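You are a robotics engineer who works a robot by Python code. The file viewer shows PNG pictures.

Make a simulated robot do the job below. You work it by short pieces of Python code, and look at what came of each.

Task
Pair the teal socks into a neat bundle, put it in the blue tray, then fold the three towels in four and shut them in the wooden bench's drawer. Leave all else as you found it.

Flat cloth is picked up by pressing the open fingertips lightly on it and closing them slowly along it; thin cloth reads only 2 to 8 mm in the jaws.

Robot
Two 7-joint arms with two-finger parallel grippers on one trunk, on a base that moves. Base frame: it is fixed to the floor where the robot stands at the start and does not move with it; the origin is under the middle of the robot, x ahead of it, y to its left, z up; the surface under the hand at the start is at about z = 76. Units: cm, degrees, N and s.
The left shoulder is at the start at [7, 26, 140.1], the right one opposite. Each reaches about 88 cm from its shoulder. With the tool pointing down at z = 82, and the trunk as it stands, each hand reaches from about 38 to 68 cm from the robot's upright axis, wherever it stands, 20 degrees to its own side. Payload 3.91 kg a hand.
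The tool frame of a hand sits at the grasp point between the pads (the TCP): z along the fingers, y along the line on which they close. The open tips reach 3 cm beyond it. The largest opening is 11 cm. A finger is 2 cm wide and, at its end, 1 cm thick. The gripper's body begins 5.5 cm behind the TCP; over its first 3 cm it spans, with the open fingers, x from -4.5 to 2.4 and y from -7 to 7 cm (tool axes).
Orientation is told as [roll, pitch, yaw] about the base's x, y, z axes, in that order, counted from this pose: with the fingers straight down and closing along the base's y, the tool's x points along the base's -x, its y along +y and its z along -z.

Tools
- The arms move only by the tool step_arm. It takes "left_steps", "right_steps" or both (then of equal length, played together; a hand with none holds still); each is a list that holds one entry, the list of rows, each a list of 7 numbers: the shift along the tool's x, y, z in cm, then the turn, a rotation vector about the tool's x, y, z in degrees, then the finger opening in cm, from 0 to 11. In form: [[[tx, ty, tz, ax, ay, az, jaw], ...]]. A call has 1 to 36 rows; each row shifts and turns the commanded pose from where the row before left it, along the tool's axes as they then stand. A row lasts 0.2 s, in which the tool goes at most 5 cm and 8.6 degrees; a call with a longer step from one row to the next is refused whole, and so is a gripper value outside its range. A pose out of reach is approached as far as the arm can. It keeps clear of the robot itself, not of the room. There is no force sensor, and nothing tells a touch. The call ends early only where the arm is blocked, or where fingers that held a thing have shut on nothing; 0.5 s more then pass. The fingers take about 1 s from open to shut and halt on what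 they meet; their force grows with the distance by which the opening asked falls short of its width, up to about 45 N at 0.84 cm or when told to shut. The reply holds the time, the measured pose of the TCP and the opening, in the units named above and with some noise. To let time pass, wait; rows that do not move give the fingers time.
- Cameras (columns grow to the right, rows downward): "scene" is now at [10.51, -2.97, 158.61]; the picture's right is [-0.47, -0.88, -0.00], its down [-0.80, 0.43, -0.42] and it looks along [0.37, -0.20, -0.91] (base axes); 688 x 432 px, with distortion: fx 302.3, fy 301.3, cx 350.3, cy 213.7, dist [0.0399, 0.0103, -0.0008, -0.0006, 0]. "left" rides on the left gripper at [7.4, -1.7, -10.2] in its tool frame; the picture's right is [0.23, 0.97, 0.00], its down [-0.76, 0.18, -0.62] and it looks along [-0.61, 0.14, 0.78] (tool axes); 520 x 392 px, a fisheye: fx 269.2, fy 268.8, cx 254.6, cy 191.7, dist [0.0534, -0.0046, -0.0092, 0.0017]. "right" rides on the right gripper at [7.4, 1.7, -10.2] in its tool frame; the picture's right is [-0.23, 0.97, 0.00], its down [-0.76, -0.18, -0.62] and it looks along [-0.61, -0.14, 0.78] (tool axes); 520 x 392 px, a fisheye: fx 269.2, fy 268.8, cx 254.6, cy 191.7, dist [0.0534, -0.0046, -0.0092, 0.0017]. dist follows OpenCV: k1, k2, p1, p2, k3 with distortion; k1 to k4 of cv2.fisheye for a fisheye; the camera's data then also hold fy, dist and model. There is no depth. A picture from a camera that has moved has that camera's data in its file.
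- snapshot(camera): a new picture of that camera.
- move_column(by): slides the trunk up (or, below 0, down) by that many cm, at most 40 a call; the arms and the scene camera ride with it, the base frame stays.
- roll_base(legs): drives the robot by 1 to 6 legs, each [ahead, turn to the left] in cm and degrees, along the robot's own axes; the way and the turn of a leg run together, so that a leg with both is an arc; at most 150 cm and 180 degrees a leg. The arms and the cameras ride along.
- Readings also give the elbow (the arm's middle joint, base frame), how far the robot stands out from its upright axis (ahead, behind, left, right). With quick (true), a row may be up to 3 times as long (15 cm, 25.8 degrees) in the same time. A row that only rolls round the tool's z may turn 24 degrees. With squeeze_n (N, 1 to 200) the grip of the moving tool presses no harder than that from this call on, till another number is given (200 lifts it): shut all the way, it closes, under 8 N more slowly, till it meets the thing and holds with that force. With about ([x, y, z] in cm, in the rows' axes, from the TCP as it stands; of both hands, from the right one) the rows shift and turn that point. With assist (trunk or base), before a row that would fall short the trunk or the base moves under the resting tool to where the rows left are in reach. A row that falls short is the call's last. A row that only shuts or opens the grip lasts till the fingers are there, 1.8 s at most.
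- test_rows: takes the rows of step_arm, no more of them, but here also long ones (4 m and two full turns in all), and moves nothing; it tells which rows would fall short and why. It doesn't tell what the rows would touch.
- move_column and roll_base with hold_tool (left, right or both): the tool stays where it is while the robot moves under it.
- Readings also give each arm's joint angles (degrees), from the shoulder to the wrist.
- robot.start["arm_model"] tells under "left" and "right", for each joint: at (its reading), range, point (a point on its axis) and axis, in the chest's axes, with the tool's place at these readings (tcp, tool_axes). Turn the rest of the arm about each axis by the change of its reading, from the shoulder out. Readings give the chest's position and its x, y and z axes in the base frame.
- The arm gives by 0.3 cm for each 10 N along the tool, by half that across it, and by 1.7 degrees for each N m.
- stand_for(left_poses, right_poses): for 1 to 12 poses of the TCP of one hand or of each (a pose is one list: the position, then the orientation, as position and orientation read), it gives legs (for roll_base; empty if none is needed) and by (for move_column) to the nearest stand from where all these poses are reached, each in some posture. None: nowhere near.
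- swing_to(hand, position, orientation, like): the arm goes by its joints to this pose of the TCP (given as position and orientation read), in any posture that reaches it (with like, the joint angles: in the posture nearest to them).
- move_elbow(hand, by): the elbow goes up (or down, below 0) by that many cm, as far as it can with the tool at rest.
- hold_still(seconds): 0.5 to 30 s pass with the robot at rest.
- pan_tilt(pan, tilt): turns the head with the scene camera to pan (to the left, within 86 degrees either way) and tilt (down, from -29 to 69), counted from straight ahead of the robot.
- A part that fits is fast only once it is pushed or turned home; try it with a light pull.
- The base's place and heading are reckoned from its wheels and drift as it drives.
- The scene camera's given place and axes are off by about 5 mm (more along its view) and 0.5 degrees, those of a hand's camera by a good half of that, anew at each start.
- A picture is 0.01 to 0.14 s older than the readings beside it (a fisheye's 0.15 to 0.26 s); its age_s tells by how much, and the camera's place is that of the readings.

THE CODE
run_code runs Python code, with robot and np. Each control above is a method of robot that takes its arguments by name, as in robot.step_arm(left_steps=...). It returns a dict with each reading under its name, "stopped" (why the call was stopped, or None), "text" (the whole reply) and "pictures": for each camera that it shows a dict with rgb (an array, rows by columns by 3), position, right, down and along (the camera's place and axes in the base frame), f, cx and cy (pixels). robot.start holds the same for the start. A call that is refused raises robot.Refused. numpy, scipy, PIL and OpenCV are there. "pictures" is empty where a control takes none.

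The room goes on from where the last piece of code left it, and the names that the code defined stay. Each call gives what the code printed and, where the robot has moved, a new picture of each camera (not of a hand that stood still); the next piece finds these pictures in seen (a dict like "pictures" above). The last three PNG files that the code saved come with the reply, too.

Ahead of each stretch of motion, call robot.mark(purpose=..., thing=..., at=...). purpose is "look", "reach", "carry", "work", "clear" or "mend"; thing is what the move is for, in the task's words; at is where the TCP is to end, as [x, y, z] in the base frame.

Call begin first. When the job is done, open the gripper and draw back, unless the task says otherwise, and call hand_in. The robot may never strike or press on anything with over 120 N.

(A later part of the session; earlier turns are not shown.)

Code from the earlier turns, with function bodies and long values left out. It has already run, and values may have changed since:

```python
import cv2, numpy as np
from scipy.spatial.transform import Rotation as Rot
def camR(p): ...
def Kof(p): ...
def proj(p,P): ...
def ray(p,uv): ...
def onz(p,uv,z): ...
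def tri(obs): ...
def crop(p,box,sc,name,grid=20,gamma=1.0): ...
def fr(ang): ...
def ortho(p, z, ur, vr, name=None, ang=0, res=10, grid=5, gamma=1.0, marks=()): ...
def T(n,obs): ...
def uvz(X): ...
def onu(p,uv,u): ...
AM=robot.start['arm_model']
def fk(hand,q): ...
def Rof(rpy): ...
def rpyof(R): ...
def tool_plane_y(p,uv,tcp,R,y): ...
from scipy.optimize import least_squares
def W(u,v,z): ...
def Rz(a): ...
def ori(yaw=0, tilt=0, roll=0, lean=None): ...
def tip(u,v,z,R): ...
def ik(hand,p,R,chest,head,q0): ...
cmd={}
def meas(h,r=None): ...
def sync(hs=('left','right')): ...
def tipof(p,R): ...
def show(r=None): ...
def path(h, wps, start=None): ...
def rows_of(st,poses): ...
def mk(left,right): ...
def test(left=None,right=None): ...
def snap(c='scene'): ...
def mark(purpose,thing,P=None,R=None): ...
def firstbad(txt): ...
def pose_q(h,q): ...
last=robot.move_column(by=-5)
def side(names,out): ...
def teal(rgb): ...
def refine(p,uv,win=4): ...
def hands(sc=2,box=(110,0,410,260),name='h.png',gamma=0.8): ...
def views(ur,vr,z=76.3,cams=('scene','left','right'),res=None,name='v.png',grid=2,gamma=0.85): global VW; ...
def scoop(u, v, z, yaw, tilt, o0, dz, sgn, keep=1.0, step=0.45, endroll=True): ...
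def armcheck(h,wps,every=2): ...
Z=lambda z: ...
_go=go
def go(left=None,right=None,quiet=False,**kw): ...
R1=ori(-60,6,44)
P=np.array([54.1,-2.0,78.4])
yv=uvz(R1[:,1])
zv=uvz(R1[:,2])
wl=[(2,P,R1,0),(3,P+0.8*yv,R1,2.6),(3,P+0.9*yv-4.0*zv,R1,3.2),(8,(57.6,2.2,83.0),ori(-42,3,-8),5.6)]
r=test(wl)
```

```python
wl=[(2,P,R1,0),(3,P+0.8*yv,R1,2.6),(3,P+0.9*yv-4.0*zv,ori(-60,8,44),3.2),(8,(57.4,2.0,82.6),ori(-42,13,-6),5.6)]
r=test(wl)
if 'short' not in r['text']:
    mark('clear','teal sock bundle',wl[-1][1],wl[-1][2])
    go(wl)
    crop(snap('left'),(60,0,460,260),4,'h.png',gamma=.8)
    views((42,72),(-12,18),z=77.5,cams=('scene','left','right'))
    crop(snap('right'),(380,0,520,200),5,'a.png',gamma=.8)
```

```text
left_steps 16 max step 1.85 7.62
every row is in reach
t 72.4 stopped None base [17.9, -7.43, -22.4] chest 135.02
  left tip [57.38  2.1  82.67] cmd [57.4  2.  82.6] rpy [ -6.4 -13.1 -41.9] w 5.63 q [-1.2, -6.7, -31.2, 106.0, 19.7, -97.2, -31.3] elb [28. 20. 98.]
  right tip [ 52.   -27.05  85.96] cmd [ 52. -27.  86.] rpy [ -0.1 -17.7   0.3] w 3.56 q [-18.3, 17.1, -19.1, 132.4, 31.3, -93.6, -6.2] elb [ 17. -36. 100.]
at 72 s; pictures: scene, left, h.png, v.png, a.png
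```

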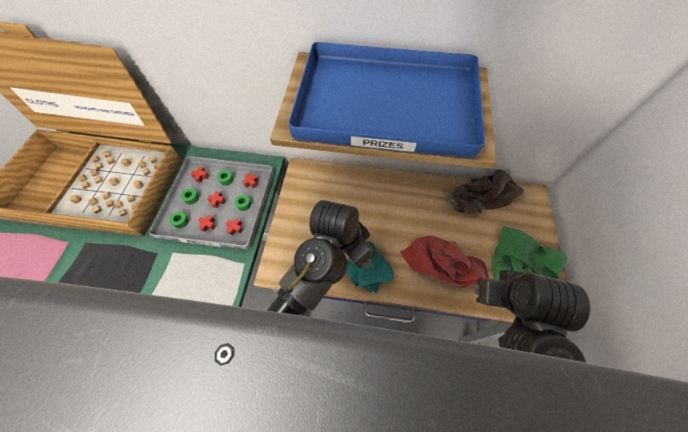

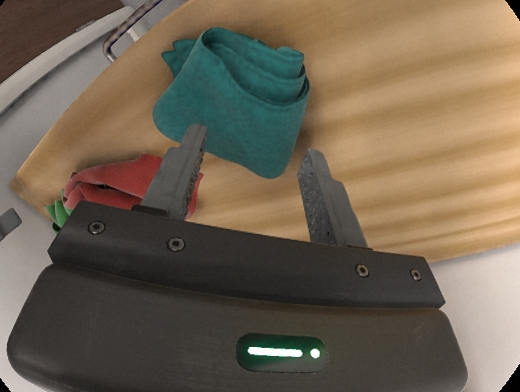

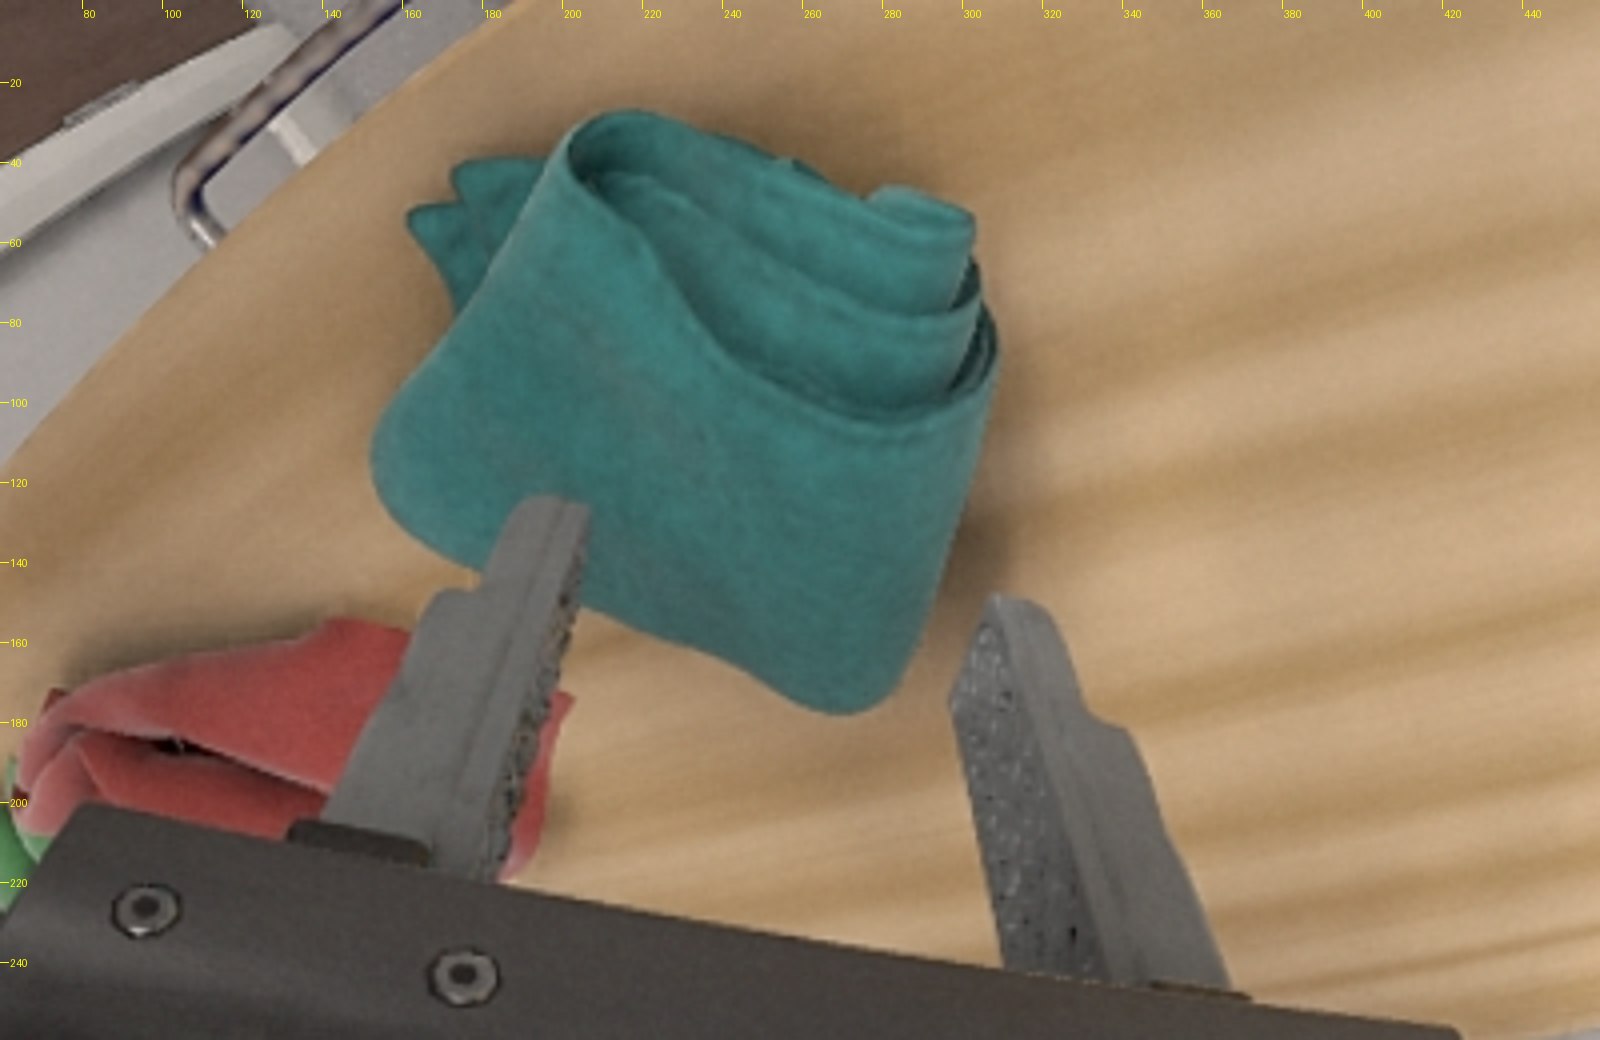

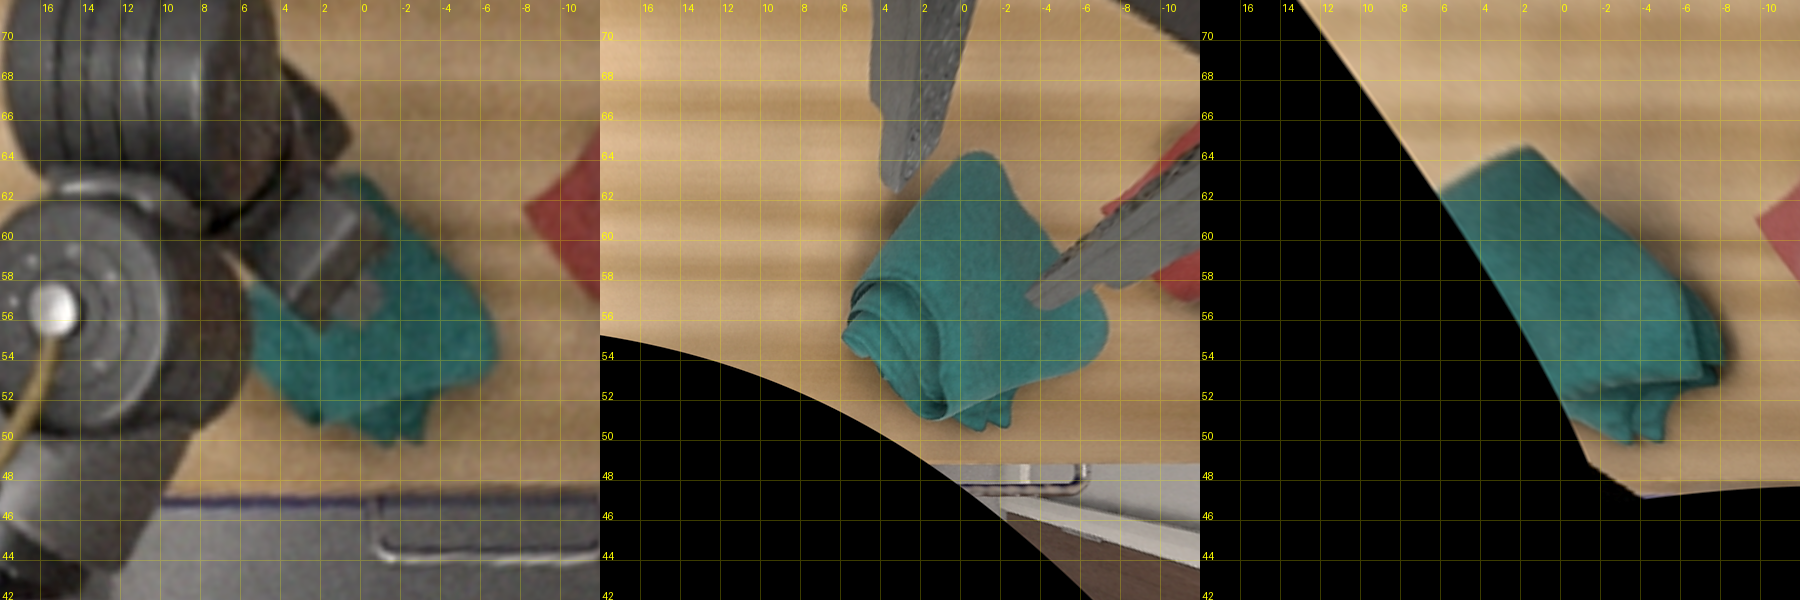

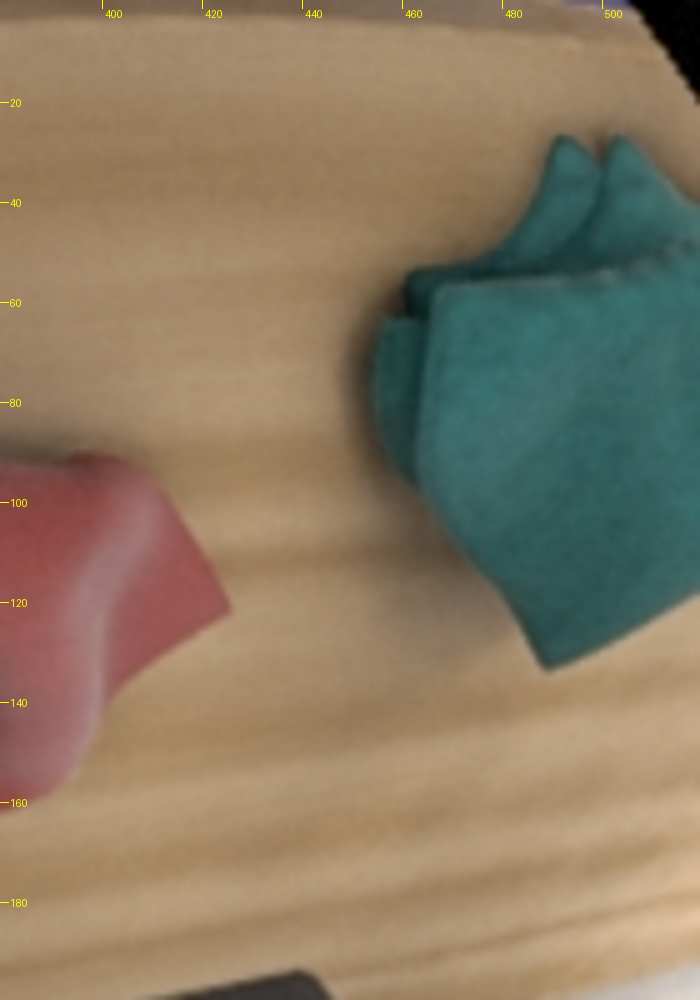

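```python
Rb=ori(-36,7,-15)
mark('reach','teal sock bundle',(58.65,1.6,77.3),Rb)
go([(2,(58.6,1.7,80.6),ori(-37,9,-13),5.6),(4,(58.65,1.6,77.3),Rb,5.6)])
crop(snap('left'),(60,0,460,260),4,'h.png',gamma=.8)
```

```text
t 74.0 stopped None base [17.9, -7.43, -22.4] chest 135.08
  left tip [58.28  1.8  81.33] cmd [58.65  1.6  77.3 ] rpy [-11.4 -10.3 -38.2] w 5.63 q [5.1, -8.0, -36.1, 97.2, 53.8, -100.2, -55.4] elb [32. 19. 98.]
  right tip [ 51.99 -27.04  85.96] cmd [ 52. -27.  86.] rpy [ -0.1 -17.7   0.3] w 3.56 q [-18.3, 17.0, -19.1, 132.3, 31.4, -93.5, -6.4] elb [ 17. -36. 100.]
at 74 s; pictures: scene, left, h.png
```

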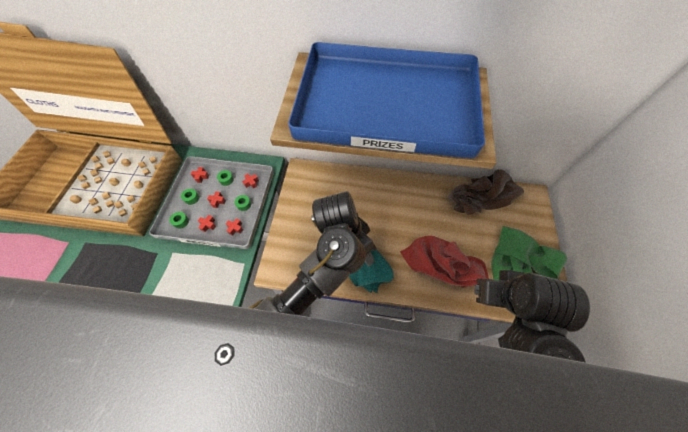

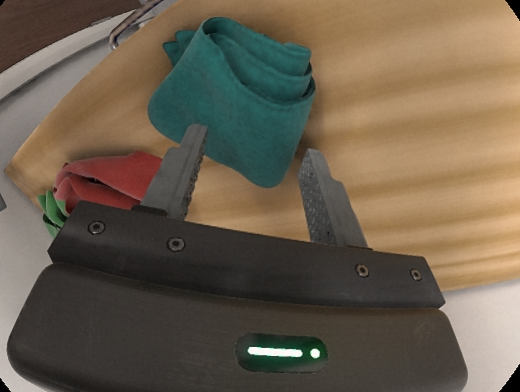

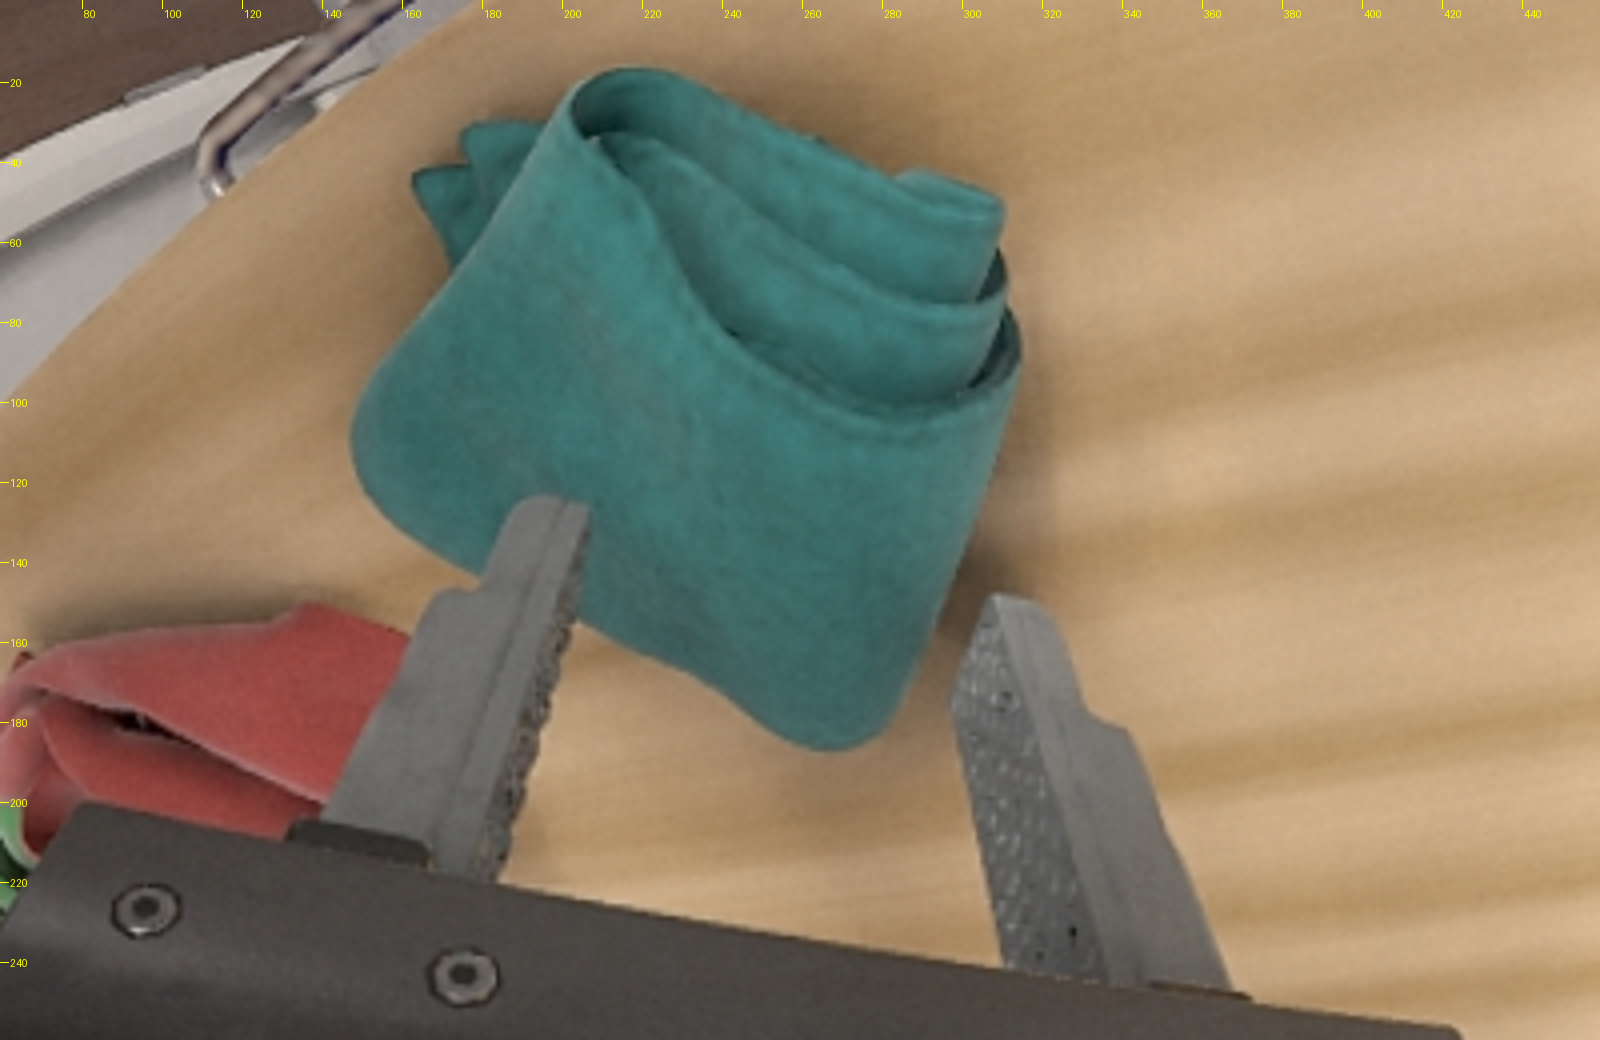

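```python
print(last['text'][:700]); print([k for k in last.keys()])
sync(('left',))
for tl,ro in ((7,-15),(14,-15),(20,-15),(14,-10)):
    print(tl,ro); wl=[(5,(58.65,1.6,77.3),ori(-36,tl,ro),5.6),(5,(57.7,0.3,77.1),ori(-36,tl,ro-10),1.5)]; test(wl)
def postures(h,P,R,chest=None,head=None,q2s=(-10,0,15,30,45,60)):
    chest=np.array(last['chest position']) if chest is None else chest; head=last['robot x, y, heading'][2] if head is None else head
    Rb=Rz(head); pc=Rb.T@(tip(*P,R)-chest); Rc=Rb.T@R; rg=np.array(AM[h]['range']); q=np.array(last[h+'_joint angles'])
    for q2 in q2s:
        def f(x):
            qq=np.r_[x[0],q2,x[1:]]; a,b,_,_=fk(h,qq); return np.r_[a-pc,30*Rot.from_matrix(b@Rc.T).as_rotvec()]
        idx=[0,2,3,4,5,6]; s=least_squares(f,np.clip(q[idx],rg[idx,0]+3,rg[idx,1]-3),bounds=(rg[idx,0]+2,rg[idx,1]-2)); qq=np.r_[s.x[0],q2,s.x[1:]]
        e=np.linalg.norm(s.fun)
        if e<0.3: q=qq
        pts=fk(h,qq)[2]@Rb.T+chest; print('  ',qq.round(0),round(e,2),'elb',uvz(pts[3]).round(0),'j6',uvz(pts[5]).round(0))
postures('left',(58.65,1.6,77.3),ori(-36,7,-15)); print(); postures('left',(57.7,0.3,77.1),ori(-36,7,-25))
```

```text
t: 74.0
left_position: [54.96, -19.41, 84.22]
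left_orientation: [-11.4, -10.3, -60.2]
left_width: 5.63
left_joint angles: [5.1, -8.0, -36.1, 97.2, 53.8, -100.2, -55.4]
left_elbow: [36.7, 5.5, 98.2]
left hand out of reach, approached as far as the arm can: row 2 (row 2: the arm would meet the robot's body; short by 0.7 cm and 2.0 degrees)
right_position: [37.23, -44.21, 88.82]
right_orientation: [-0.1, -17.7, -21.7]
right_width: 3.56
right_joint angles: [-18.3, 17.0, -19.1, 132.3, 31.4, -93.5, -6.4]
right_elbow: [2.6, -40.0, 99.5]
left joints allow a turn about the tool's z of: [0.0, -20.0]
trunk travel left (down, up): [-86.1, 7.9]
robot x, y, heading: [17.9, -7.43, -22.4]
stands out: [44.0,
['stopped', 'text', 't', 'left_position', 'left_orientation', 'left_width', 'left_joint angles', 'left_elbow', 'left hand out of reach, approached as far as the arm can', 'right_position', 'right_orientation', 'right_width', 'right_joint angles', 'right_elbow', "left joints allow a turn about the tool's z of", 'trunk travel left (down, up)', 'robot x, y, heading', 'stands out', 'chest position', 'chest axes', 'head pan, tilt', 'pictures']
7 -15
left_steps 10 max step 1.19 2.32
left hand would fall short: row 1, 2, 3, 4, 5, 8 (row 1: the arm would meet the robot's body; short by 0.4 cm and 1.0 degrees; another posture of the arm reaches the last pose; with assist the robot looks for a place from which the rows are in reach)
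14 -15
left_steps 10 max step 1.19 2.31
left hand would fall short: row 1, 2, 3, 4, 5, 8 (row 1: the arm would meet the robot's body; short by 0.4 cm and 1.0 degrees; another posture of the arm reaches the last pose; with assist the robot looks for a place from which the rows are in reach)
20 -15
left_steps 10 max step 1.21 2.41
left hand would fall short: row 1, 2, 3, 4, 5, 8 (row 1: the arm would meet the robot's body; short by 0.4 cm and 1.0 degrees; another posture of the arm reaches the last pose; with assist the robot looks for a place from which the rows are in reach)
14 -10
left_steps 10 max step 1.18 2.33
left hand would fall short: row 1, 2, 3, 4, 5, 8 (row 1: the arm would meet the robot's body; short by 0.4 cm and 1.0 degrees; another posture of the arm reaches the last pose; with assist the robot looks for a place from which the rows are in reach)
   [  11.  -10.  -38.   84.   82. -103.  -79.] 1.58 elb [36. 17. 99.] j6 [ 60.   8. 100.]
   [  14.    0.  -52.   93.   82. -112.  -65.] 4.79 elb [37. 23. 99.] j6 [ 58.   9. 102.]
   [  18.   15.  -71.  112.   82. -113.  -43.] 11.49 elb [ 39.  33. 100.] j6 [ 53.  12. 105.]
   [ 46.  30. -88. 100. -49. -28. 103.] 8.02 elb [ 51.  42. 111.] j6 [57. 16. 99.]
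   [ 43.  45. -89. 112. -37. -26.  95.] 16.19 elb [ 46.  50. 114.] j6 [ 53.  24. 101.]
   [ 41.  60. -90. 123. -28. -24.  89.] 24.42 elb [ 41.  57. 119.] j6 [ 48.  32. 104.]

   [  11.  -10.  -33.   83.   82. -112.  -84.] 2.91 elb [36. 18. 99.] j6 [61. 10. 99.]
   [  10.    0.  -48.   97.   82. -113.  -68.] 7.33 elb [35. 24. 98.] j6 [ 57.  11. 102.]
   [  14.   15.  -67.  115.   82. -113.  -46.] 14.34 elb [36. 33. 99.] j6 [ 51.  13. 106.]
   [  20.   30.  -84.  133.   82. -109.  -28.] 22.16 elb [ 38.  42. 103.] j6 [ 46.  19. 109.]
   [ 43.  45. -89. 110. -36. -17.  96.] 15.9 elb [ 46.  50. 114.] j6 [ 53.  25. 100.]
   [ 41.  60. -90. 122. -29. -15.  91.] 24.41 elb [ 41.  57. 119.] j6 [ 49.  32. 104.]
at 74 s; pictures: scene
```

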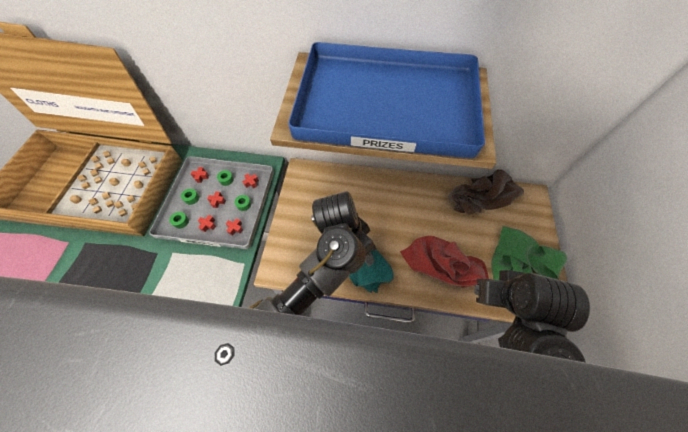

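```python
def postures(h,P,R,chest=None,head=None,q5s=(-60,-40,-20,0,20,40,60),seed=None,pr=True):
    chest=np.array(last['chest position']) if chest is None else chest; head=last['robot x, y, heading'][2] if head is None else head
    Rb=Rz(head); pc=Rb.T@(tip(*P,R)-chest); Rc=Rb.T@R; rg=np.array(AM[h]['range']); out=[]
    for q5 in q5s:
        def f(x):
            qq=np.r_[x[:4],q5,x[4:]]; a,b,_,_=fk(h,qq); return np.r_[a-pc,30*Rot.from_matrix(b@Rc.T).as_rotvec()]
        idx=[0,1,2,3,5,6]; best=None
        for sd in ([seed] if seed is not None else [[15,10,-30,90,0,-80,0],[15,10,-30,90,0,-80,90],[15,10,-30,90,0,-80,-90]]):
            s=least_squares(f,np.clip(np.array(sd,float)[idx],rg[idx,0]+3,rg[idx,1]-3),bounds=(rg[idx,0]+2,rg[idx,1]-2))
            if best is None or s.cost<best.cost: best=s
            if best.cost<1e-3: break
        qq=np.r_[best.x[:4],q5,best.x[4:]]; e=np.linalg.norm(best.fun); pts=fk(h,qq)[2]@Rb.T+chest
        if e<0.3:
            out.append(qq)
            if pr: print('  ',qq.round(0),'elb',uvz(pts[3]).round(0),'j5',uvz(pts[4]).round(0),'j6',uvz(pts[5]).round(0))
    return out
print('now'); postures('left',tipof(*cmd['left'][:2]),cmd['left'][1])
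for tl,ro in ((7,-15),(7,-25),(18,-15),(18,-25)):
    print(tl,ro); postures('left',(58.3,1.0,77.3),ori(-36,tl,ro))
```

```text
now
   [ -1. -21.  -1.  99. -40. -99.   1.] elb [ 29.  12. 100.] j5 [ 52.  12. 100.] j6 [ 58.   8. 103.]
   [ -2. -18.  -9. 100. -20. -98. -11.] elb [28. 14. 99.] j5 [ 51.  11. 100.] j6 [ 58.   8. 103.]
   [ -2. -15. -16. 101.   0. -98. -23.] elb [28. 16. 99.] j5 [ 51.   9. 101.] j6 [ 58.   8. 103.]
   [ -0. -12. -24. 100.  20. -98. -35.] elb [29. 17. 98.] j5 [ 50.   8. 101.] j6 [ 58.   8. 103.]
   [  3.  -9. -31.  99.  40. -99. -47.] elb [31. 18. 98.] j5 [ 50.   6. 102.] j6 [ 58.   8. 103.]
   [   6.   -7.  -38.   97.   60. -101.  -59.] elb [33. 19. 98.] j5 [ 51.   5. 102.] j6 [ 58.   8. 103.]
7 -15
   [  5. -20.   5.  85. -60. -95.  21.] elb [ 32.  13. 100.] j5 [55. 13. 96.] j6 [60.  7. 98.]
   [  2. -19.  -0.  88. -40. -94.   5.] elb [31. 14. 99.] j5 [54. 12. 97.] j6 [60.  7. 98.]
   [  0. -18.  -6.  90. -20. -94. -10.] elb [30. 14. 99.] j5 [53. 10. 97.] j6 [60.  7. 98.]
   [  0. -17. -12.  91.   0. -94. -24.] elb [29. 14. 99.] j5 [52.  9. 98.] j6 [60.  7. 98.]
   [  1. -16. -18.  90.  20. -94. -38.] elb [30. 15. 99.] j5 [52.  7. 98.] j6 [60.  7. 98.]
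   [  3. -16. -22.  88.  40. -94. -53.] elb [31. 15. 99.] j5 [52.  5. 99.] j6 [60.  7. 98.]
   [  5. -16. -26.  85.  60. -95. -69.] elb [32. 14. 99.] j5 [53.  3. 99.] j6 [60.  7. 98.]
7 -25
   [ 46.  17. -81.  81. -60. -18. 100.] elb [ 53.  34. 109.] j5 [ 65.  14. 103.] j6 [62. 10. 97.]
   [  5. -21.  -9.  84.  40. -99. -65.] elb [ 32.  12. 100.] j5 [55.  6. 98.] j6 [62. 10. 97.]
   [   8.  -20.  -14.   81.   60. -100.  -80.] elb [ 34.  12. 100.] j5 [56.  5. 99.] j6 [62. 10. 97.]
18 -15
   [ -0. -16.   2.  91. -60. -82.  19.] elb [29. 16. 99.] j5 [52. 16. 96.] j6 [56.  9. 98.]
   [ -4. -19.   2.  94. -40. -84.  -3.] elb [27. 14. 99.] j5 [50. 14. 96.] j6 [56.  9. 98.]
   [ -6. -21.  -0.  96. -20. -85. -21.] elb [ 26.  12. 100.] j5 [49. 12. 97.] j6 [56.  9. 98.]
18 -25
   [ 29.  19. -59.  87. -60. -31.  81.] elb [ 46.  36. 104.] j5 [ 61.  18. 100.] j6 [59. 12. 96.]
   [ 48.  23. -94.  90. -40. -19.  97.] elb [ 53.  37. 111.] j5 [ 61.  17. 102.] j6 [59. 12. 96.]
at 74 s; pictures: none, as the robot has not moved
```

```python
def sim(h,wps,q=None,chest=None,head=None,start=None,every=2,pr=True):
    q=np.array(last[h+'_joint angles']) if q is None else np.array(q,float); ch=np.array(last['chest position']) if chest is None else chest; hd=last['robot x, y, heading'][2] if head is None else head
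    Q=[];E=[]; ps=path(h,wps,start)
    for i,(p,R,j) in enumerate(ps):
        q,e,pts=ik(h,p,R,ch,hd,q); Q.append(q);E.append(e)
        if pr and (i%every==every-1 or i==len(ps)-1): print(' ',i+1,'tip',tipof(p,R).round(1),q.round(0),round(e,2),'elb',uvz(pts[3]).round(0),'j5',uvz(pts[4]).round(0),'j6',uvz(pts[5]).round(0))
    return np.array(Q),np.array(E),ps[-1]
for t1,r1,t2 in ((26,-2,22),(22,0,20),(30,-6,26)):
    wl=[(4,(58.6,1.7,81.0),ori(-36,t1,r1),5.6),(6,(58.65,1.6,77.5),ori(-36,t2,-15),5.6),(6,(57.7,0.3,77.3),ori(-36,t2,-25),1.5)]
    print(t1,r1,t2); test(wl); sim('left',wl)
```

```text
26 -2 22
left_steps 16 max step 0.81 5.47
left hand would fall short: row 1, 2, 3, 4, 5, 6, 7, 8, 9, 10, 14 (row 1: the arm would meet the robot's body; short by 0.1 cm and 3.0 degrees; another posture of the arm reaches the last pose; with assist the robot looks for a place from which the rows are in reach)
  2 tip [58.4  1.8 81.2] [ -1. -10. -34. 102.  54. -89. -59.] 0.0 elb [28. 18. 98.] j5 [ 48.   5. 102.] j6 [ 55.   8. 102.]
  4 tip [58.6  1.7 81. ] [-11. -18. -23. 106.  40. -73. -61.] 0.0 elb [ 22.  13. 100.] j5 [ 44.   5. 101.] j6 [ 51.   8. 101.]
  6 tip [58.6  1.7 80. ] [-11. -21. -15. 104.  27. -78. -57.] 0.0 elb [ 22.  12. 100.] j5 [ 45.   7. 100.] j6 [ 53.   9. 100.]
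  8 tip [58.6  1.6 78.4] [-10. -21.  -4. 101.  -8. -80. -31.] 0.01 elb [ 23.  12. 100.] j5 [47. 11. 98.] j6 [54. 10. 98.]
  10 tip [58.6  1.6 77.5] [ -5. -21.   7.  96. -42. -81.  -7.] 0.01 elb [26. 13. 99.] j5 [49. 15. 96.] j6 [56. 11. 97.]
  12 tip [58.4  1.2 77.4] [ -0. -21.  14.  90. -66. -81.  11.] 0.0 elb [29. 13. 99.] j5 [51. 17. 95.] j6 [56. 12. 97.]
  14 tip [57.9  0.6 77.3] [  3. -21.  19.  86. -79. -80.  21.] 0.0 elb [ 31.  13. 100.] j5 [53. 18. 94.] j6 [57. 12. 96.]
  16 tip [57.7  0.3 77.3] [  4. -21.  20.  83. -82. -80.  22.] 0.37 elb [ 32.  13. 100.] j5 [54. 18. 93.] j6 [57. 12. 96.]
22 0 20
left_steps 16 max step 0.82 4.91
left hand would fall short: row 5 (row 5: the arm would meet the robot's body; short by 0.3 cm and 2.0 degrees; another posture of the arm reaches the last pose; with assist the robot looks for a place from which the rows are in reach)
  2 tip [58.4  1.8 81.2] [  2.  -7. -39. 101.  55. -92. -54.] 0.0 elb [30. 19. 98.] j5 [ 48.   5. 102.] j6 [ 55.   7. 102.]
  4 tip [58.6  1.7 81. ] [ -3.  -8. -40. 103.  55. -79. -54.] 0.0 elb [26. 19. 98.] j5 [ 44.   4. 101.] j6 [ 52.   7. 101.]
  6 tip [58.6  1.7 80. ] [ -7. -16. -25. 102.  43. -80. -60.] 0.0 elb [25. 14. 99.] j5 [ 46.   5. 101.] j6 [ 53.   8. 100.]
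  8 tip [58.6  1.6 78.4] [ -8. -21. -11. 100.  21. -82. -53.] 0.01 elb [ 24.  12. 100.] j5 [47.  8. 99.] j6 [55.  9. 99.]
  10 tip [58.6  1.6 77.5] [ -5. -21.   5.  95. -37. -83.  -9.] 0.01 elb [ 26.  13. 100.] j5 [49. 14. 96.] j6 [56. 10. 97.]
  12 tip [58.4  1.2 77.4] [  1. -21.  14.  89. -68. -83.  14.] 0.0 elb [ 30.  13. 100.] j5 [52. 17. 95.] j6 [57. 11. 97.]
  14 tip [57.9  0.6 77.3] [  4. -21.  19.  84. -82. -82.  25.] 0.0 elb [ 32.  13. 100.] j5 [54. 18. 94.] j6 [57. 12. 96.]
  16 tip [57.7  0.3 77.3] [  5. -21.  20.  82. -82. -81.  24.] 0.54 elb [ 32.  13. 100.] j5 [54. 18. 93.] j6 [58. 12. 96.]
30 -6 26
left_steps 16 max step 0.81 6.08
left hand would fall short: row 1, 2, 3, 4, 7, 8, 9 (row 1: the arm would meet the robot's body; short by 0.2 cm and 4.0 degrees; another posture of the arm reaches the last pose; with assist the robot looks for a place from which the rows are in reach)
  2 tip [58.4  1.8 81.2] [ -4. -14. -27. 103.  51. -88. -65.] 0.0 elb [27. 15. 99.] j5 [ 48.   5. 102.] j6 [ 55.   9. 102.]
  4 tip [58.6  1.7 81. ] [-15. -21.  -8. 108.  -0. -74. -38.] 0.01 elb [ 20.  12. 100.] j5 [43. 10. 99.] j6 [ 51.  10. 100.]
  6 tip [58.6  1.7 80. ] [-12. -21.  -1. 105. -21. -76. -23.] 0.0 elb [ 22.  12. 100.] j5 [45. 13. 98.] j6 [52. 11. 99.]
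  8 tip [58.6  1.6 78.4] [ -9. -21.   4. 100. -34. -76. -14.] 0.0 elb [ 23.  13. 100.] j5 [47. 14. 96.] j6 [53. 11. 98.]
  10 tip [58.6  1.6 77.5] [ -6. -21.   9.  96. -46. -77.  -6.] 0.0 elb [25. 13. 99.] j5 [48. 16. 95.] j6 [54. 12. 97.]
  12 tip [58.4  1.2 77.4] [ -3. -21.  15.  92. -63. -76.   6.] 0.0 elb [28. 13. 99.] j5 [50. 18. 94.] j6 [55. 12. 96.]
  14 tip [57.9  0.6 77.3] [  1. -21.  19.  88. -75. -76.  15.] 0.0 elb [30. 13. 99.] j5 [51. 19. 93.] j6 [56. 13. 96.]
  16 tip [57.7  0.3 77.3] [  3. -21.  22.  85. -82. -76.  19.] 0.03 elb [ 31.  13. 100.] j5 [52. 19. 93.] j6 [56. 13. 95.]
at 74 s; pictures: scene
```

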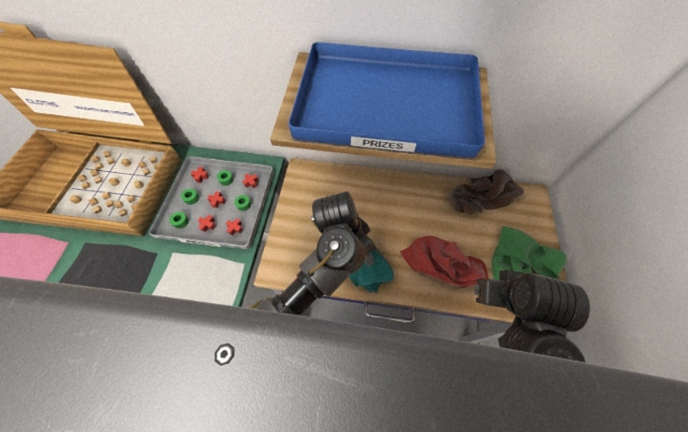

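```python
q5s=(-75,-60,-45,-30,-15,0)
for bu,cz in ((8,140),(6,137),(10,142)):
    ch=W(bu,0,cz); print('stand',bu,cz)
    for P,R in (((58.65,1.6,77.4),ori(-36,14,-14)),((57.7,0.3,77.3),ori(-36,14,-22)),((74,2,114),ori(60,0,-50))):
        print(P); postures('left',P,R,ch,-22.4,q5s=q5s if P[2]<100 else (-30,0,30))
```

```text
stand 8 140
(58.65, 1.6, 77.4)
   [ 22.  -6. -13.  56. -45. -65.  20.] elb [ 32.  21. 106.] j5 [54. 16. 99.] j6 [58.  9. 98.]
   [ 18. -12.  -4.  60. -30. -72.  -1.] elb [ 30.  18. 106.] j5 [52. 14. 99.] j6 [58.  9. 98.]
   [ 17. -16.   0.  62. -15. -75. -19.] elb [ 28.  16. 106.] j5 [50. 12. 99.] j6 [58.  9. 98.]
   [ 16. -19.   3.  63.   0. -75. -35.] elb [ 28.  14. 107.] j5 [50. 10. 99.] j6 [58.  9. 98.]
(57.7, 0.3, 77.3)
   [ 34.   1. -35.  44. -60. -39.  47.] elb [ 38.  25. 110.] j5 [ 58.  17. 101.] j6 [59. 10. 97.]
   [ 23. -11.   2.  51. -45. -69.   7.] elb [ 32.  19. 107.] j5 [54. 16. 98.] j6 [59. 10. 97.]
   [ 20. -16.   9.  55. -30. -75. -12.] elb [ 30.  16. 107.] j5 [52. 14. 98.] j6 [59. 10. 97.]
   [ 19. -20.  12.  58. -15. -78. -28.] elb [ 30.  14. 107.] j5 [51. 12. 98.] j6 [59. 10. 97.]
(74, 2, 114)
   [ 29. -21.   2. 101. -30. -85.  92.] elb [ 35.  12. 110.] j5 [ 55.  13. 123.] j6 [ 59.  10. 128.]
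   [ 27. -21.  -6. 102.   0. -85.  69.] elb [ 34.  12. 110.] j5 [ 53.  10. 123.] j6 [ 59.  10. 128.]
stand 6 137
(58.65, 1.6, 77.4)
   [ 33.   1. -30.  53. -60. -52.  48.] elb [ 36.  25. 107.] j5 [ 57.  16. 101.] j6 [58.  9. 98.]
   [ 23.  -9.  -5.  59. -45. -72.  15.] elb [ 31.  19. 104.] j5 [53. 15. 98.] j6 [58.  9. 98.]
   [ 20. -14.  -0.  62. -30. -77.  -3.] elb [ 29.  17. 104.] j5 [51. 14. 98.] j6 [58.  9. 98.]
   [ 19. -17.   2.  64. -15. -79. -19.] elb [ 28.  15. 104.] j5 [50. 12. 98.] j6 [58.  9. 98.]
   [ 19. -20.   2.  65.   0. -80. -34.] elb [ 27.  13. 104.] j5 [50. 10. 99.] j6 [58.  9. 98.]
(57.7, 0.3, 77.3)
   [ 30.  -6.  -8.  47. -60. -61.  29.] elb [ 35.  21. 106.] j5 [56. 17. 98.] j6 [59. 10. 97.]
   [ 24. -14.   8.  54. -45. -76.   5.] elb [ 31.  17. 105.] j5 [53. 15. 97.] j6 [59. 10. 97.]
   [ 22. -18.  11.  58. -30. -80. -13.] elb [ 30.  15. 105.] j5 [52. 14. 97.] j6 [59. 10. 97.]
   [ 21. -21.  12.  60. -15. -82. -27.] elb [ 29.  13. 105.] j5 [51. 12. 98.] j6 [59. 10. 97.]
(74, 2, 114)
   [ 103.   17. -119.   98.  -30.  -29. -136.] elb [ 50.  34. 144.] j5 [ 58.  15. 135.] j6 [ 59.  10. 128.]
stand 10 142
(58.65, 1.6, 77.4)
   [ 21.  -4. -19.  56. -45. -60.  24.] elb [ 33.  23. 108.] j5 [ 54.  16. 100.] j6 [58.  9. 98.]
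   [ 16. -10.  -6.  60. -30. -69.  -0.] elb [ 30.  19. 107.] j5 [52. 14. 99.] j6 [58.  9. 98.]
   [ 14. -15.  -1.  62. -15. -72. -19.] elb [ 29.  16. 107.] j5 [51. 12. 99.] j6 [58.  9. 98.]
   [ 13. -19.   3.  63.   0. -73. -36.] elb [ 28.  14. 108.] j5 [ 50.  10. 100.] j6 [58.  9. 98.]
(57.7, 0.3, 77.3)
   [ 21. -10.  -2.  51. -45. -65.   9.] elb [ 33.  20. 108.] j5 [54. 16. 98.] j6 [59. 10. 97.]
   [ 17. -15.   7.  55. -30. -72. -12.] elb [ 31.  16. 108.] j5 [52. 14. 98.] j6 [59. 10. 97.]
   [ 16. -19.  11.  58. -15. -75. -29.] elb [ 30.  14. 108.] j5 [51. 12. 99.] j6 [59. 10. 97.]
(74, 2, 114)
   [ 24. -20.  -0. 104. -30. -83.  93.] elb [ 35.  13. 111.] j5 [ 55.  14. 123.] j6 [ 59.  10. 128.]
   [ 23. -21.  -7. 105.   0. -84.  68.] elb [ 34.  12. 111.] j5 [ 53.  10. 123.] j6 [ 59.  10. 128.]
at 74 s; pictures: none, as the robot has not moved
```

```python
mark('mend','teal sock bundle',(58.65,1.6,83),ori(-36,14,-14))
last=robot.move_column(by=6.5); sync()
last=robot.roll_base(legs=[[-10,0]]); sync(); show()
Rb=ori(-36,14,-14); Ph=(58.4,2.0,83.5)
qs=postures('left',Ph,Rb,q5s=(-55,-50,-45,-40))
def jpath(h,q1,n=8):
    q0=np.array(last[h+'_joint angles']); ch=np.array(last['chest position']); Rb_=Rz(last['robot x, y, heading'][2])
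    for s_ in np.linspace(0,1,n+1):
        p,R,pts,_=fk(h,q0+(q1-q0)*s_); print('  tip',tipof(Rb_@p+ch,Rb_@R).round(1),'j6',uvz(Rb_@pts[5]+ch).round(0))
jpath('left',qs[1])
```

```text
t 78.2 stopped None base [8.47, -3.37, -21.9] chest 141.55
  left tip [48.39  1.8  87.71] cmd [48.39  1.8  87.71] rpy [-11.4 -10.3 -38.2] w 5.63 q [12.0, -5.0, -47.1, 92.4, 82.4, -105.0, -72.0] elb [ 26.  20. 105.]
  right tip [ 42.08 -27.07  92.41] cmd [ 42.08 -27.07  92.41] rpy [ -0.  -17.9  -0.2] w 3.56 q [-18.6, 17.2, -19.2, 132.4, 30.8, -93.0, -5.1] elb [  7. -36. 106.]
   [ 18. -11.  -2.  70. -55. -79.  22.] elb [ 31.  19. 107.] j5 [ 53.  16. 103.] j6 [ 57.   9. 104.]
   [ 17. -13.   0.  71. -50. -81.  15.] elb [ 30.  18. 107.] j5 [ 53.  15. 103.] j6 [ 57.   9. 104.]
   [ 16. -14.   1.  72. -45. -82.   9.] elb [ 29.  17. 107.] j5 [ 52.  15. 103.] j6 [ 57.   9. 104.]
   [ 15. -15.   1.  73. -40. -83.   4.] elb [ 29.  16. 107.] j5 [ 52.  14. 103.] j6 [ 57.   9. 104.]
  tip [48.5  2.  87.8] j6 [ 48.   8. 109.]
  tip [51.6  3.7 87.3] j6 [ 51.   8. 109.]
  tip [54.4  5.  86.9] j6 [ 54.   8. 109.]
  tip [56.7  5.9 86.3] j6 [ 56.   8. 108.]
  tip [58.5  6.1 85.6] j6 [ 57.   8. 107.]
  tip [59.7  5.8 84.8] j6 [ 58.   8. 107.]
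  tip [60.1  4.9 84.1] j6 [ 58.   9. 106.]
  tip [59.7  3.6 83.7] j6 [ 58.   9. 105.]
  tip [58.4  2.  83.5] j6 [ 57.   9. 104.]
at 78 s; pictures: scene, right, left
```

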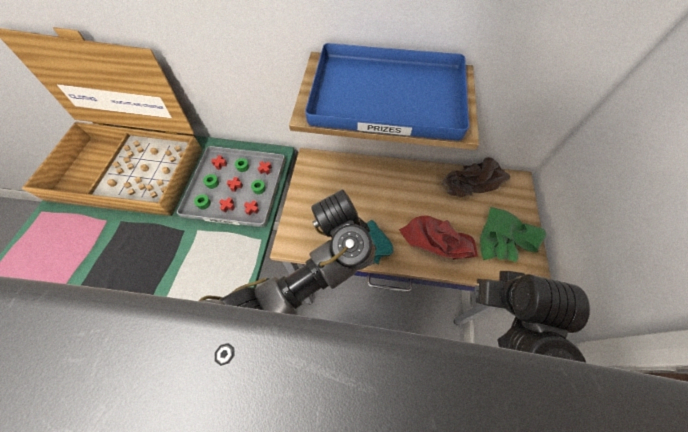

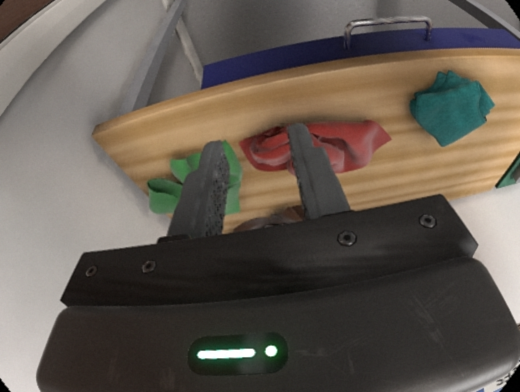

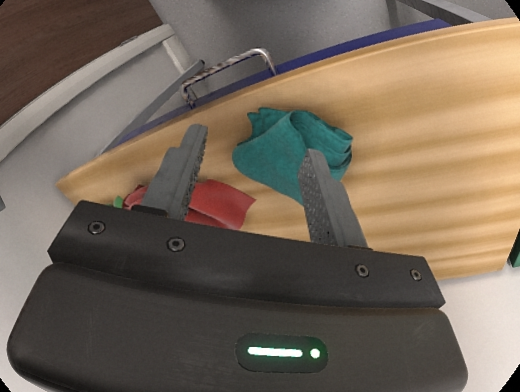

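```python
Rb=ori(-36,17,-14); Ph=(58.3,2.0,83.0)
qs=postures('left',Ph,Rb,q5s=(-55,))
def swing(h,P,R,like):
    global last
    last=robot.swing_to(hand=h,position=[float(x) for x in tip(*P,R)],orientation=[float(x) for x in rpyof(R)],like=[float(x) for x in like]); sync((h,)); show()
mark('reach','teal sock bundle',Ph,Rb)
swing('left',Ph,Rb,qs[0])
wl=[(5,(58.65,1.6,77.5),Rb,5.6),(6,(57.7,0.3,77.3),ori(-36,17,-23),1.5)]
test(wl); sim('left',wl)
views((46,70),(-10,14),z=77.5,cams=('scene','left'),grid=1)
```

```text
[ 16.  -9.  -4.  71. -55. -74.  23.] elb [ 30.  20. 107.] j5 [ 53.  17. 103.] j6 [ 56.  10. 103.]
t 81.6 stopped None base [8.47, -3.37, -21.9] chest 141.58
  left tip [58.27  1.97 82.98] cmd [58.27  1.97 82.98] rpy [-13.9 -17.  -36. ] w 5.63 q [16.5, -8.8, -4.4, 70.7, -54.4, -73.6, 22.4] elb [ 30.  20. 107.]
  right tip [ 41.96 -27.07  92.46] cmd [ 42.08 -27.07  92.41] rpy [ -0.1 -18.   -0.2] w 3.56 q [-18.6, 17.2, -19.2, 132.4, 30.9, -92.9, -5.2] elb [  7. -36. 106.]
left_steps 11 max step 1.61 1.83
every row is in reach
  2 tip [58.4  1.9 81.1] [ 17.  -7.  -8.  67. -49. -69.  20.] 0.0 elb [ 30.  21. 107.] j5 [ 53.  17. 102.] j6 [ 56.  10. 101.]
  4 tip [58.6  1.7 78.1] [ 19.  -6. -13.  60. -42. -62.  16.] 0.0 elb [ 31.  22. 107.] j5 [ 52.  16. 100.] j6 [57. 10. 99.]
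  6 tip [58.6  1.4 77.4] [ 20.  -6. -13.  57. -42. -60.  15.] 0.0 elb [ 31.  22. 107.] j5 [53. 16. 99.] j6 [57. 10. 98.]
  8 tip [58.2  0.9 77.4] [ 21.  -6. -10.  53. -46. -59.  15.] 0.0 elb [ 32.  21. 108.] j5 [53. 17. 98.] j6 [57. 10. 97.]
  10 tip [57.8  0.4 77.3] [ 22.  -7.  -7.  49. -49. -58.  14.] 0.0 elb [ 33.  21. 108.] j5 [54. 17. 98.] j6 [58. 11. 97.]
  11 tip [57.7  0.3 77.3] [ 23.  -7.  -6.  48. -50. -58.  14.] 0.0 elb [ 33.  21. 108.] j5 [54. 17. 98.] j6 [58. 11. 97.]
at 82 s; pictures: scene, left, v.png
```

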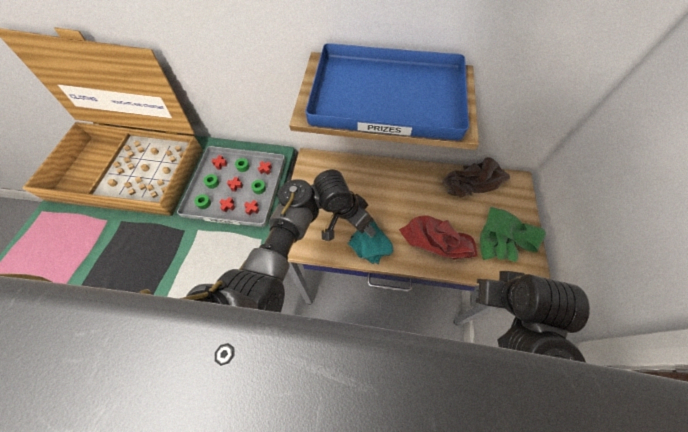

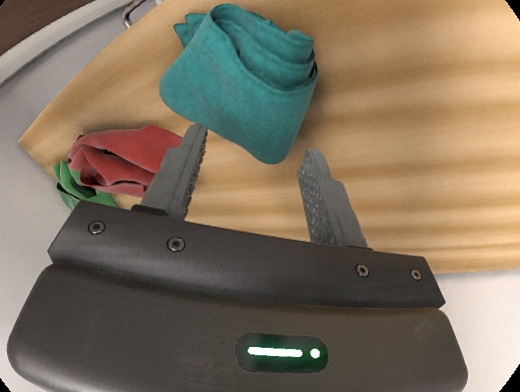

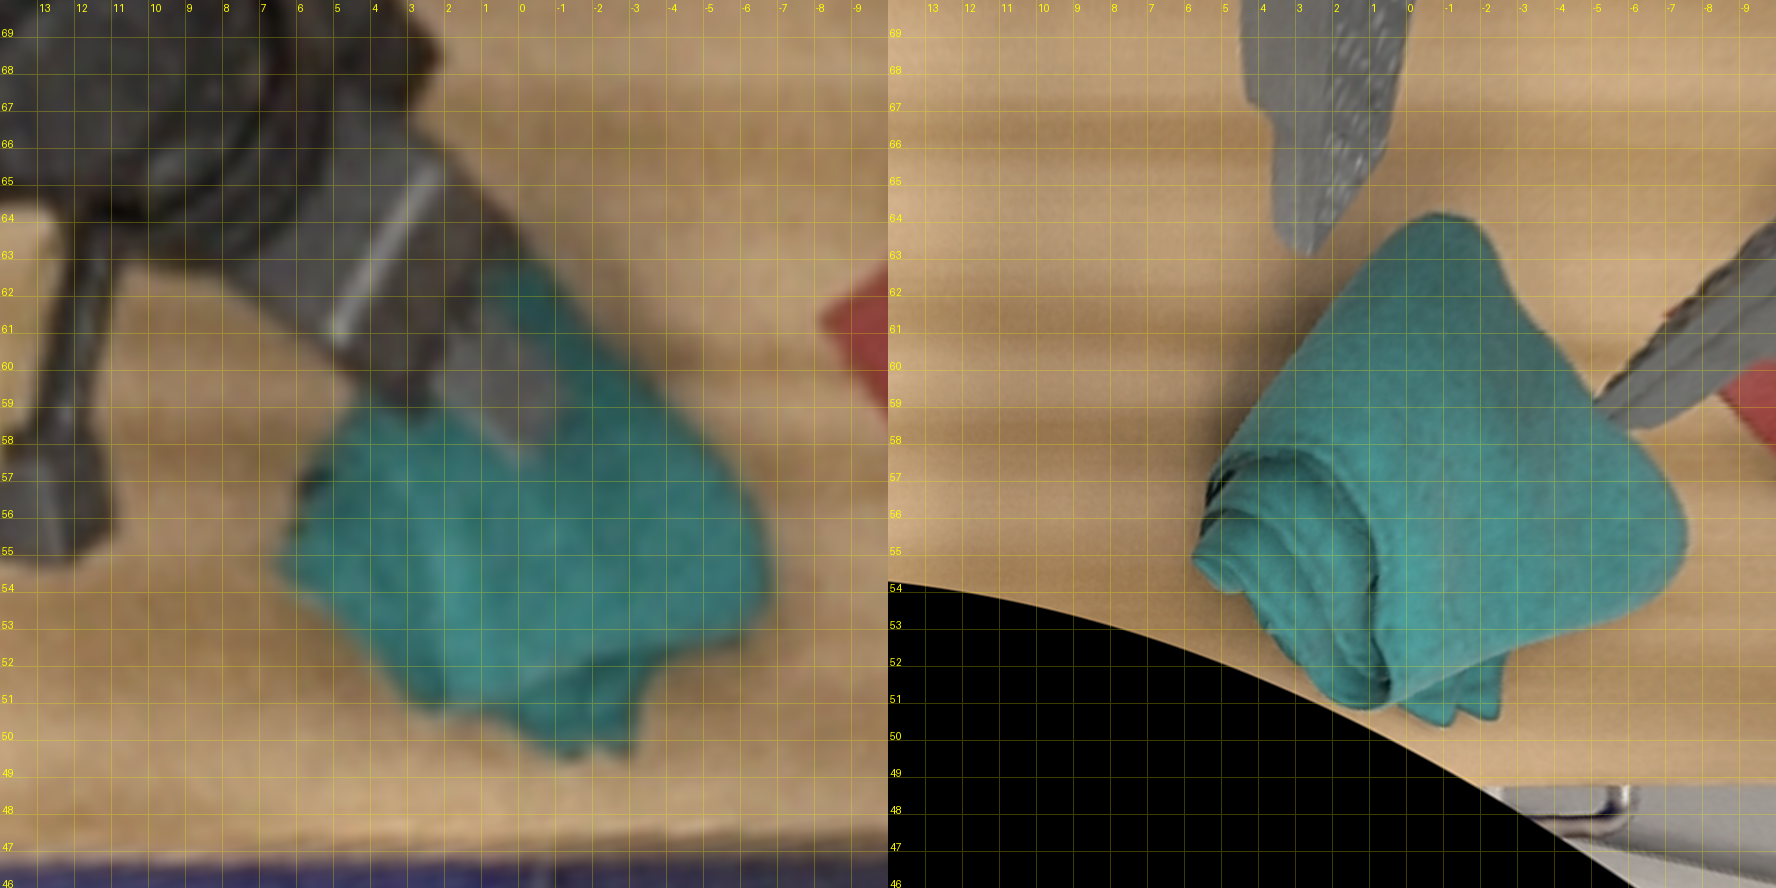

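```python
def go(left=None,right=None,quiet=False,force=False,**kw):
    for h in ('left','right'):
        p,R=meas(h); dp=np.linalg.norm(p-cmd[h][0]); da=np.degrees(Rot.from_matrix(R.T@cmd[h][1]).magnitude())
        if dp>0.9 or da>2.5: print('NOTE deviation',h,round(dp,2),round(da,2))
    pl,n=mk(left,right)
    t=robot.test_rows(**{h+'_steps':[rows_of(cmd[h],v)[:36]] for h,v in pl.items()})['text']
    if 'short' in t and not force: raise RuntimeError(t)
    r=_go(left,right,quiet,**kw)
    for k in r:
        if 'reach' in k or 'block' in k or 'short' in k: print('!!',k,r[k])
    return r
mark('reach','teal sock bundle',(58.65,1.6,77.35),Rb)
go([(6,(58.65,1.6,77.35),Rb,5.6)])
crop(snap('left'),(60,0,460,260),3,'h.png',gamma=.8)
```

```text
t 83.1 stopped None base [8.47, -3.37, -21.9] chest 141.59
  left tip [58.7   1.67 77.41] cmd [58.65  1.6  77.35] rpy [-14.  -17.1 -36.1] w 5.63 q [19.1, -5.2, -14.0, 57.8, -41.1, -60.4, 15.7] elb [ 31.  22. 107.]
  right tip [ 41.95 -27.06  92.47] cmd [ 42.08 -27.07  92.41] rpy [ -0.1 -18.   -0.2] w 3.56 q [-18.6, 17.2, -19.2, 132.4, 30.9, -92.9, -5.2] elb [  7. -36. 106.]
at 83 s; pictures: scene, left, h.png
```

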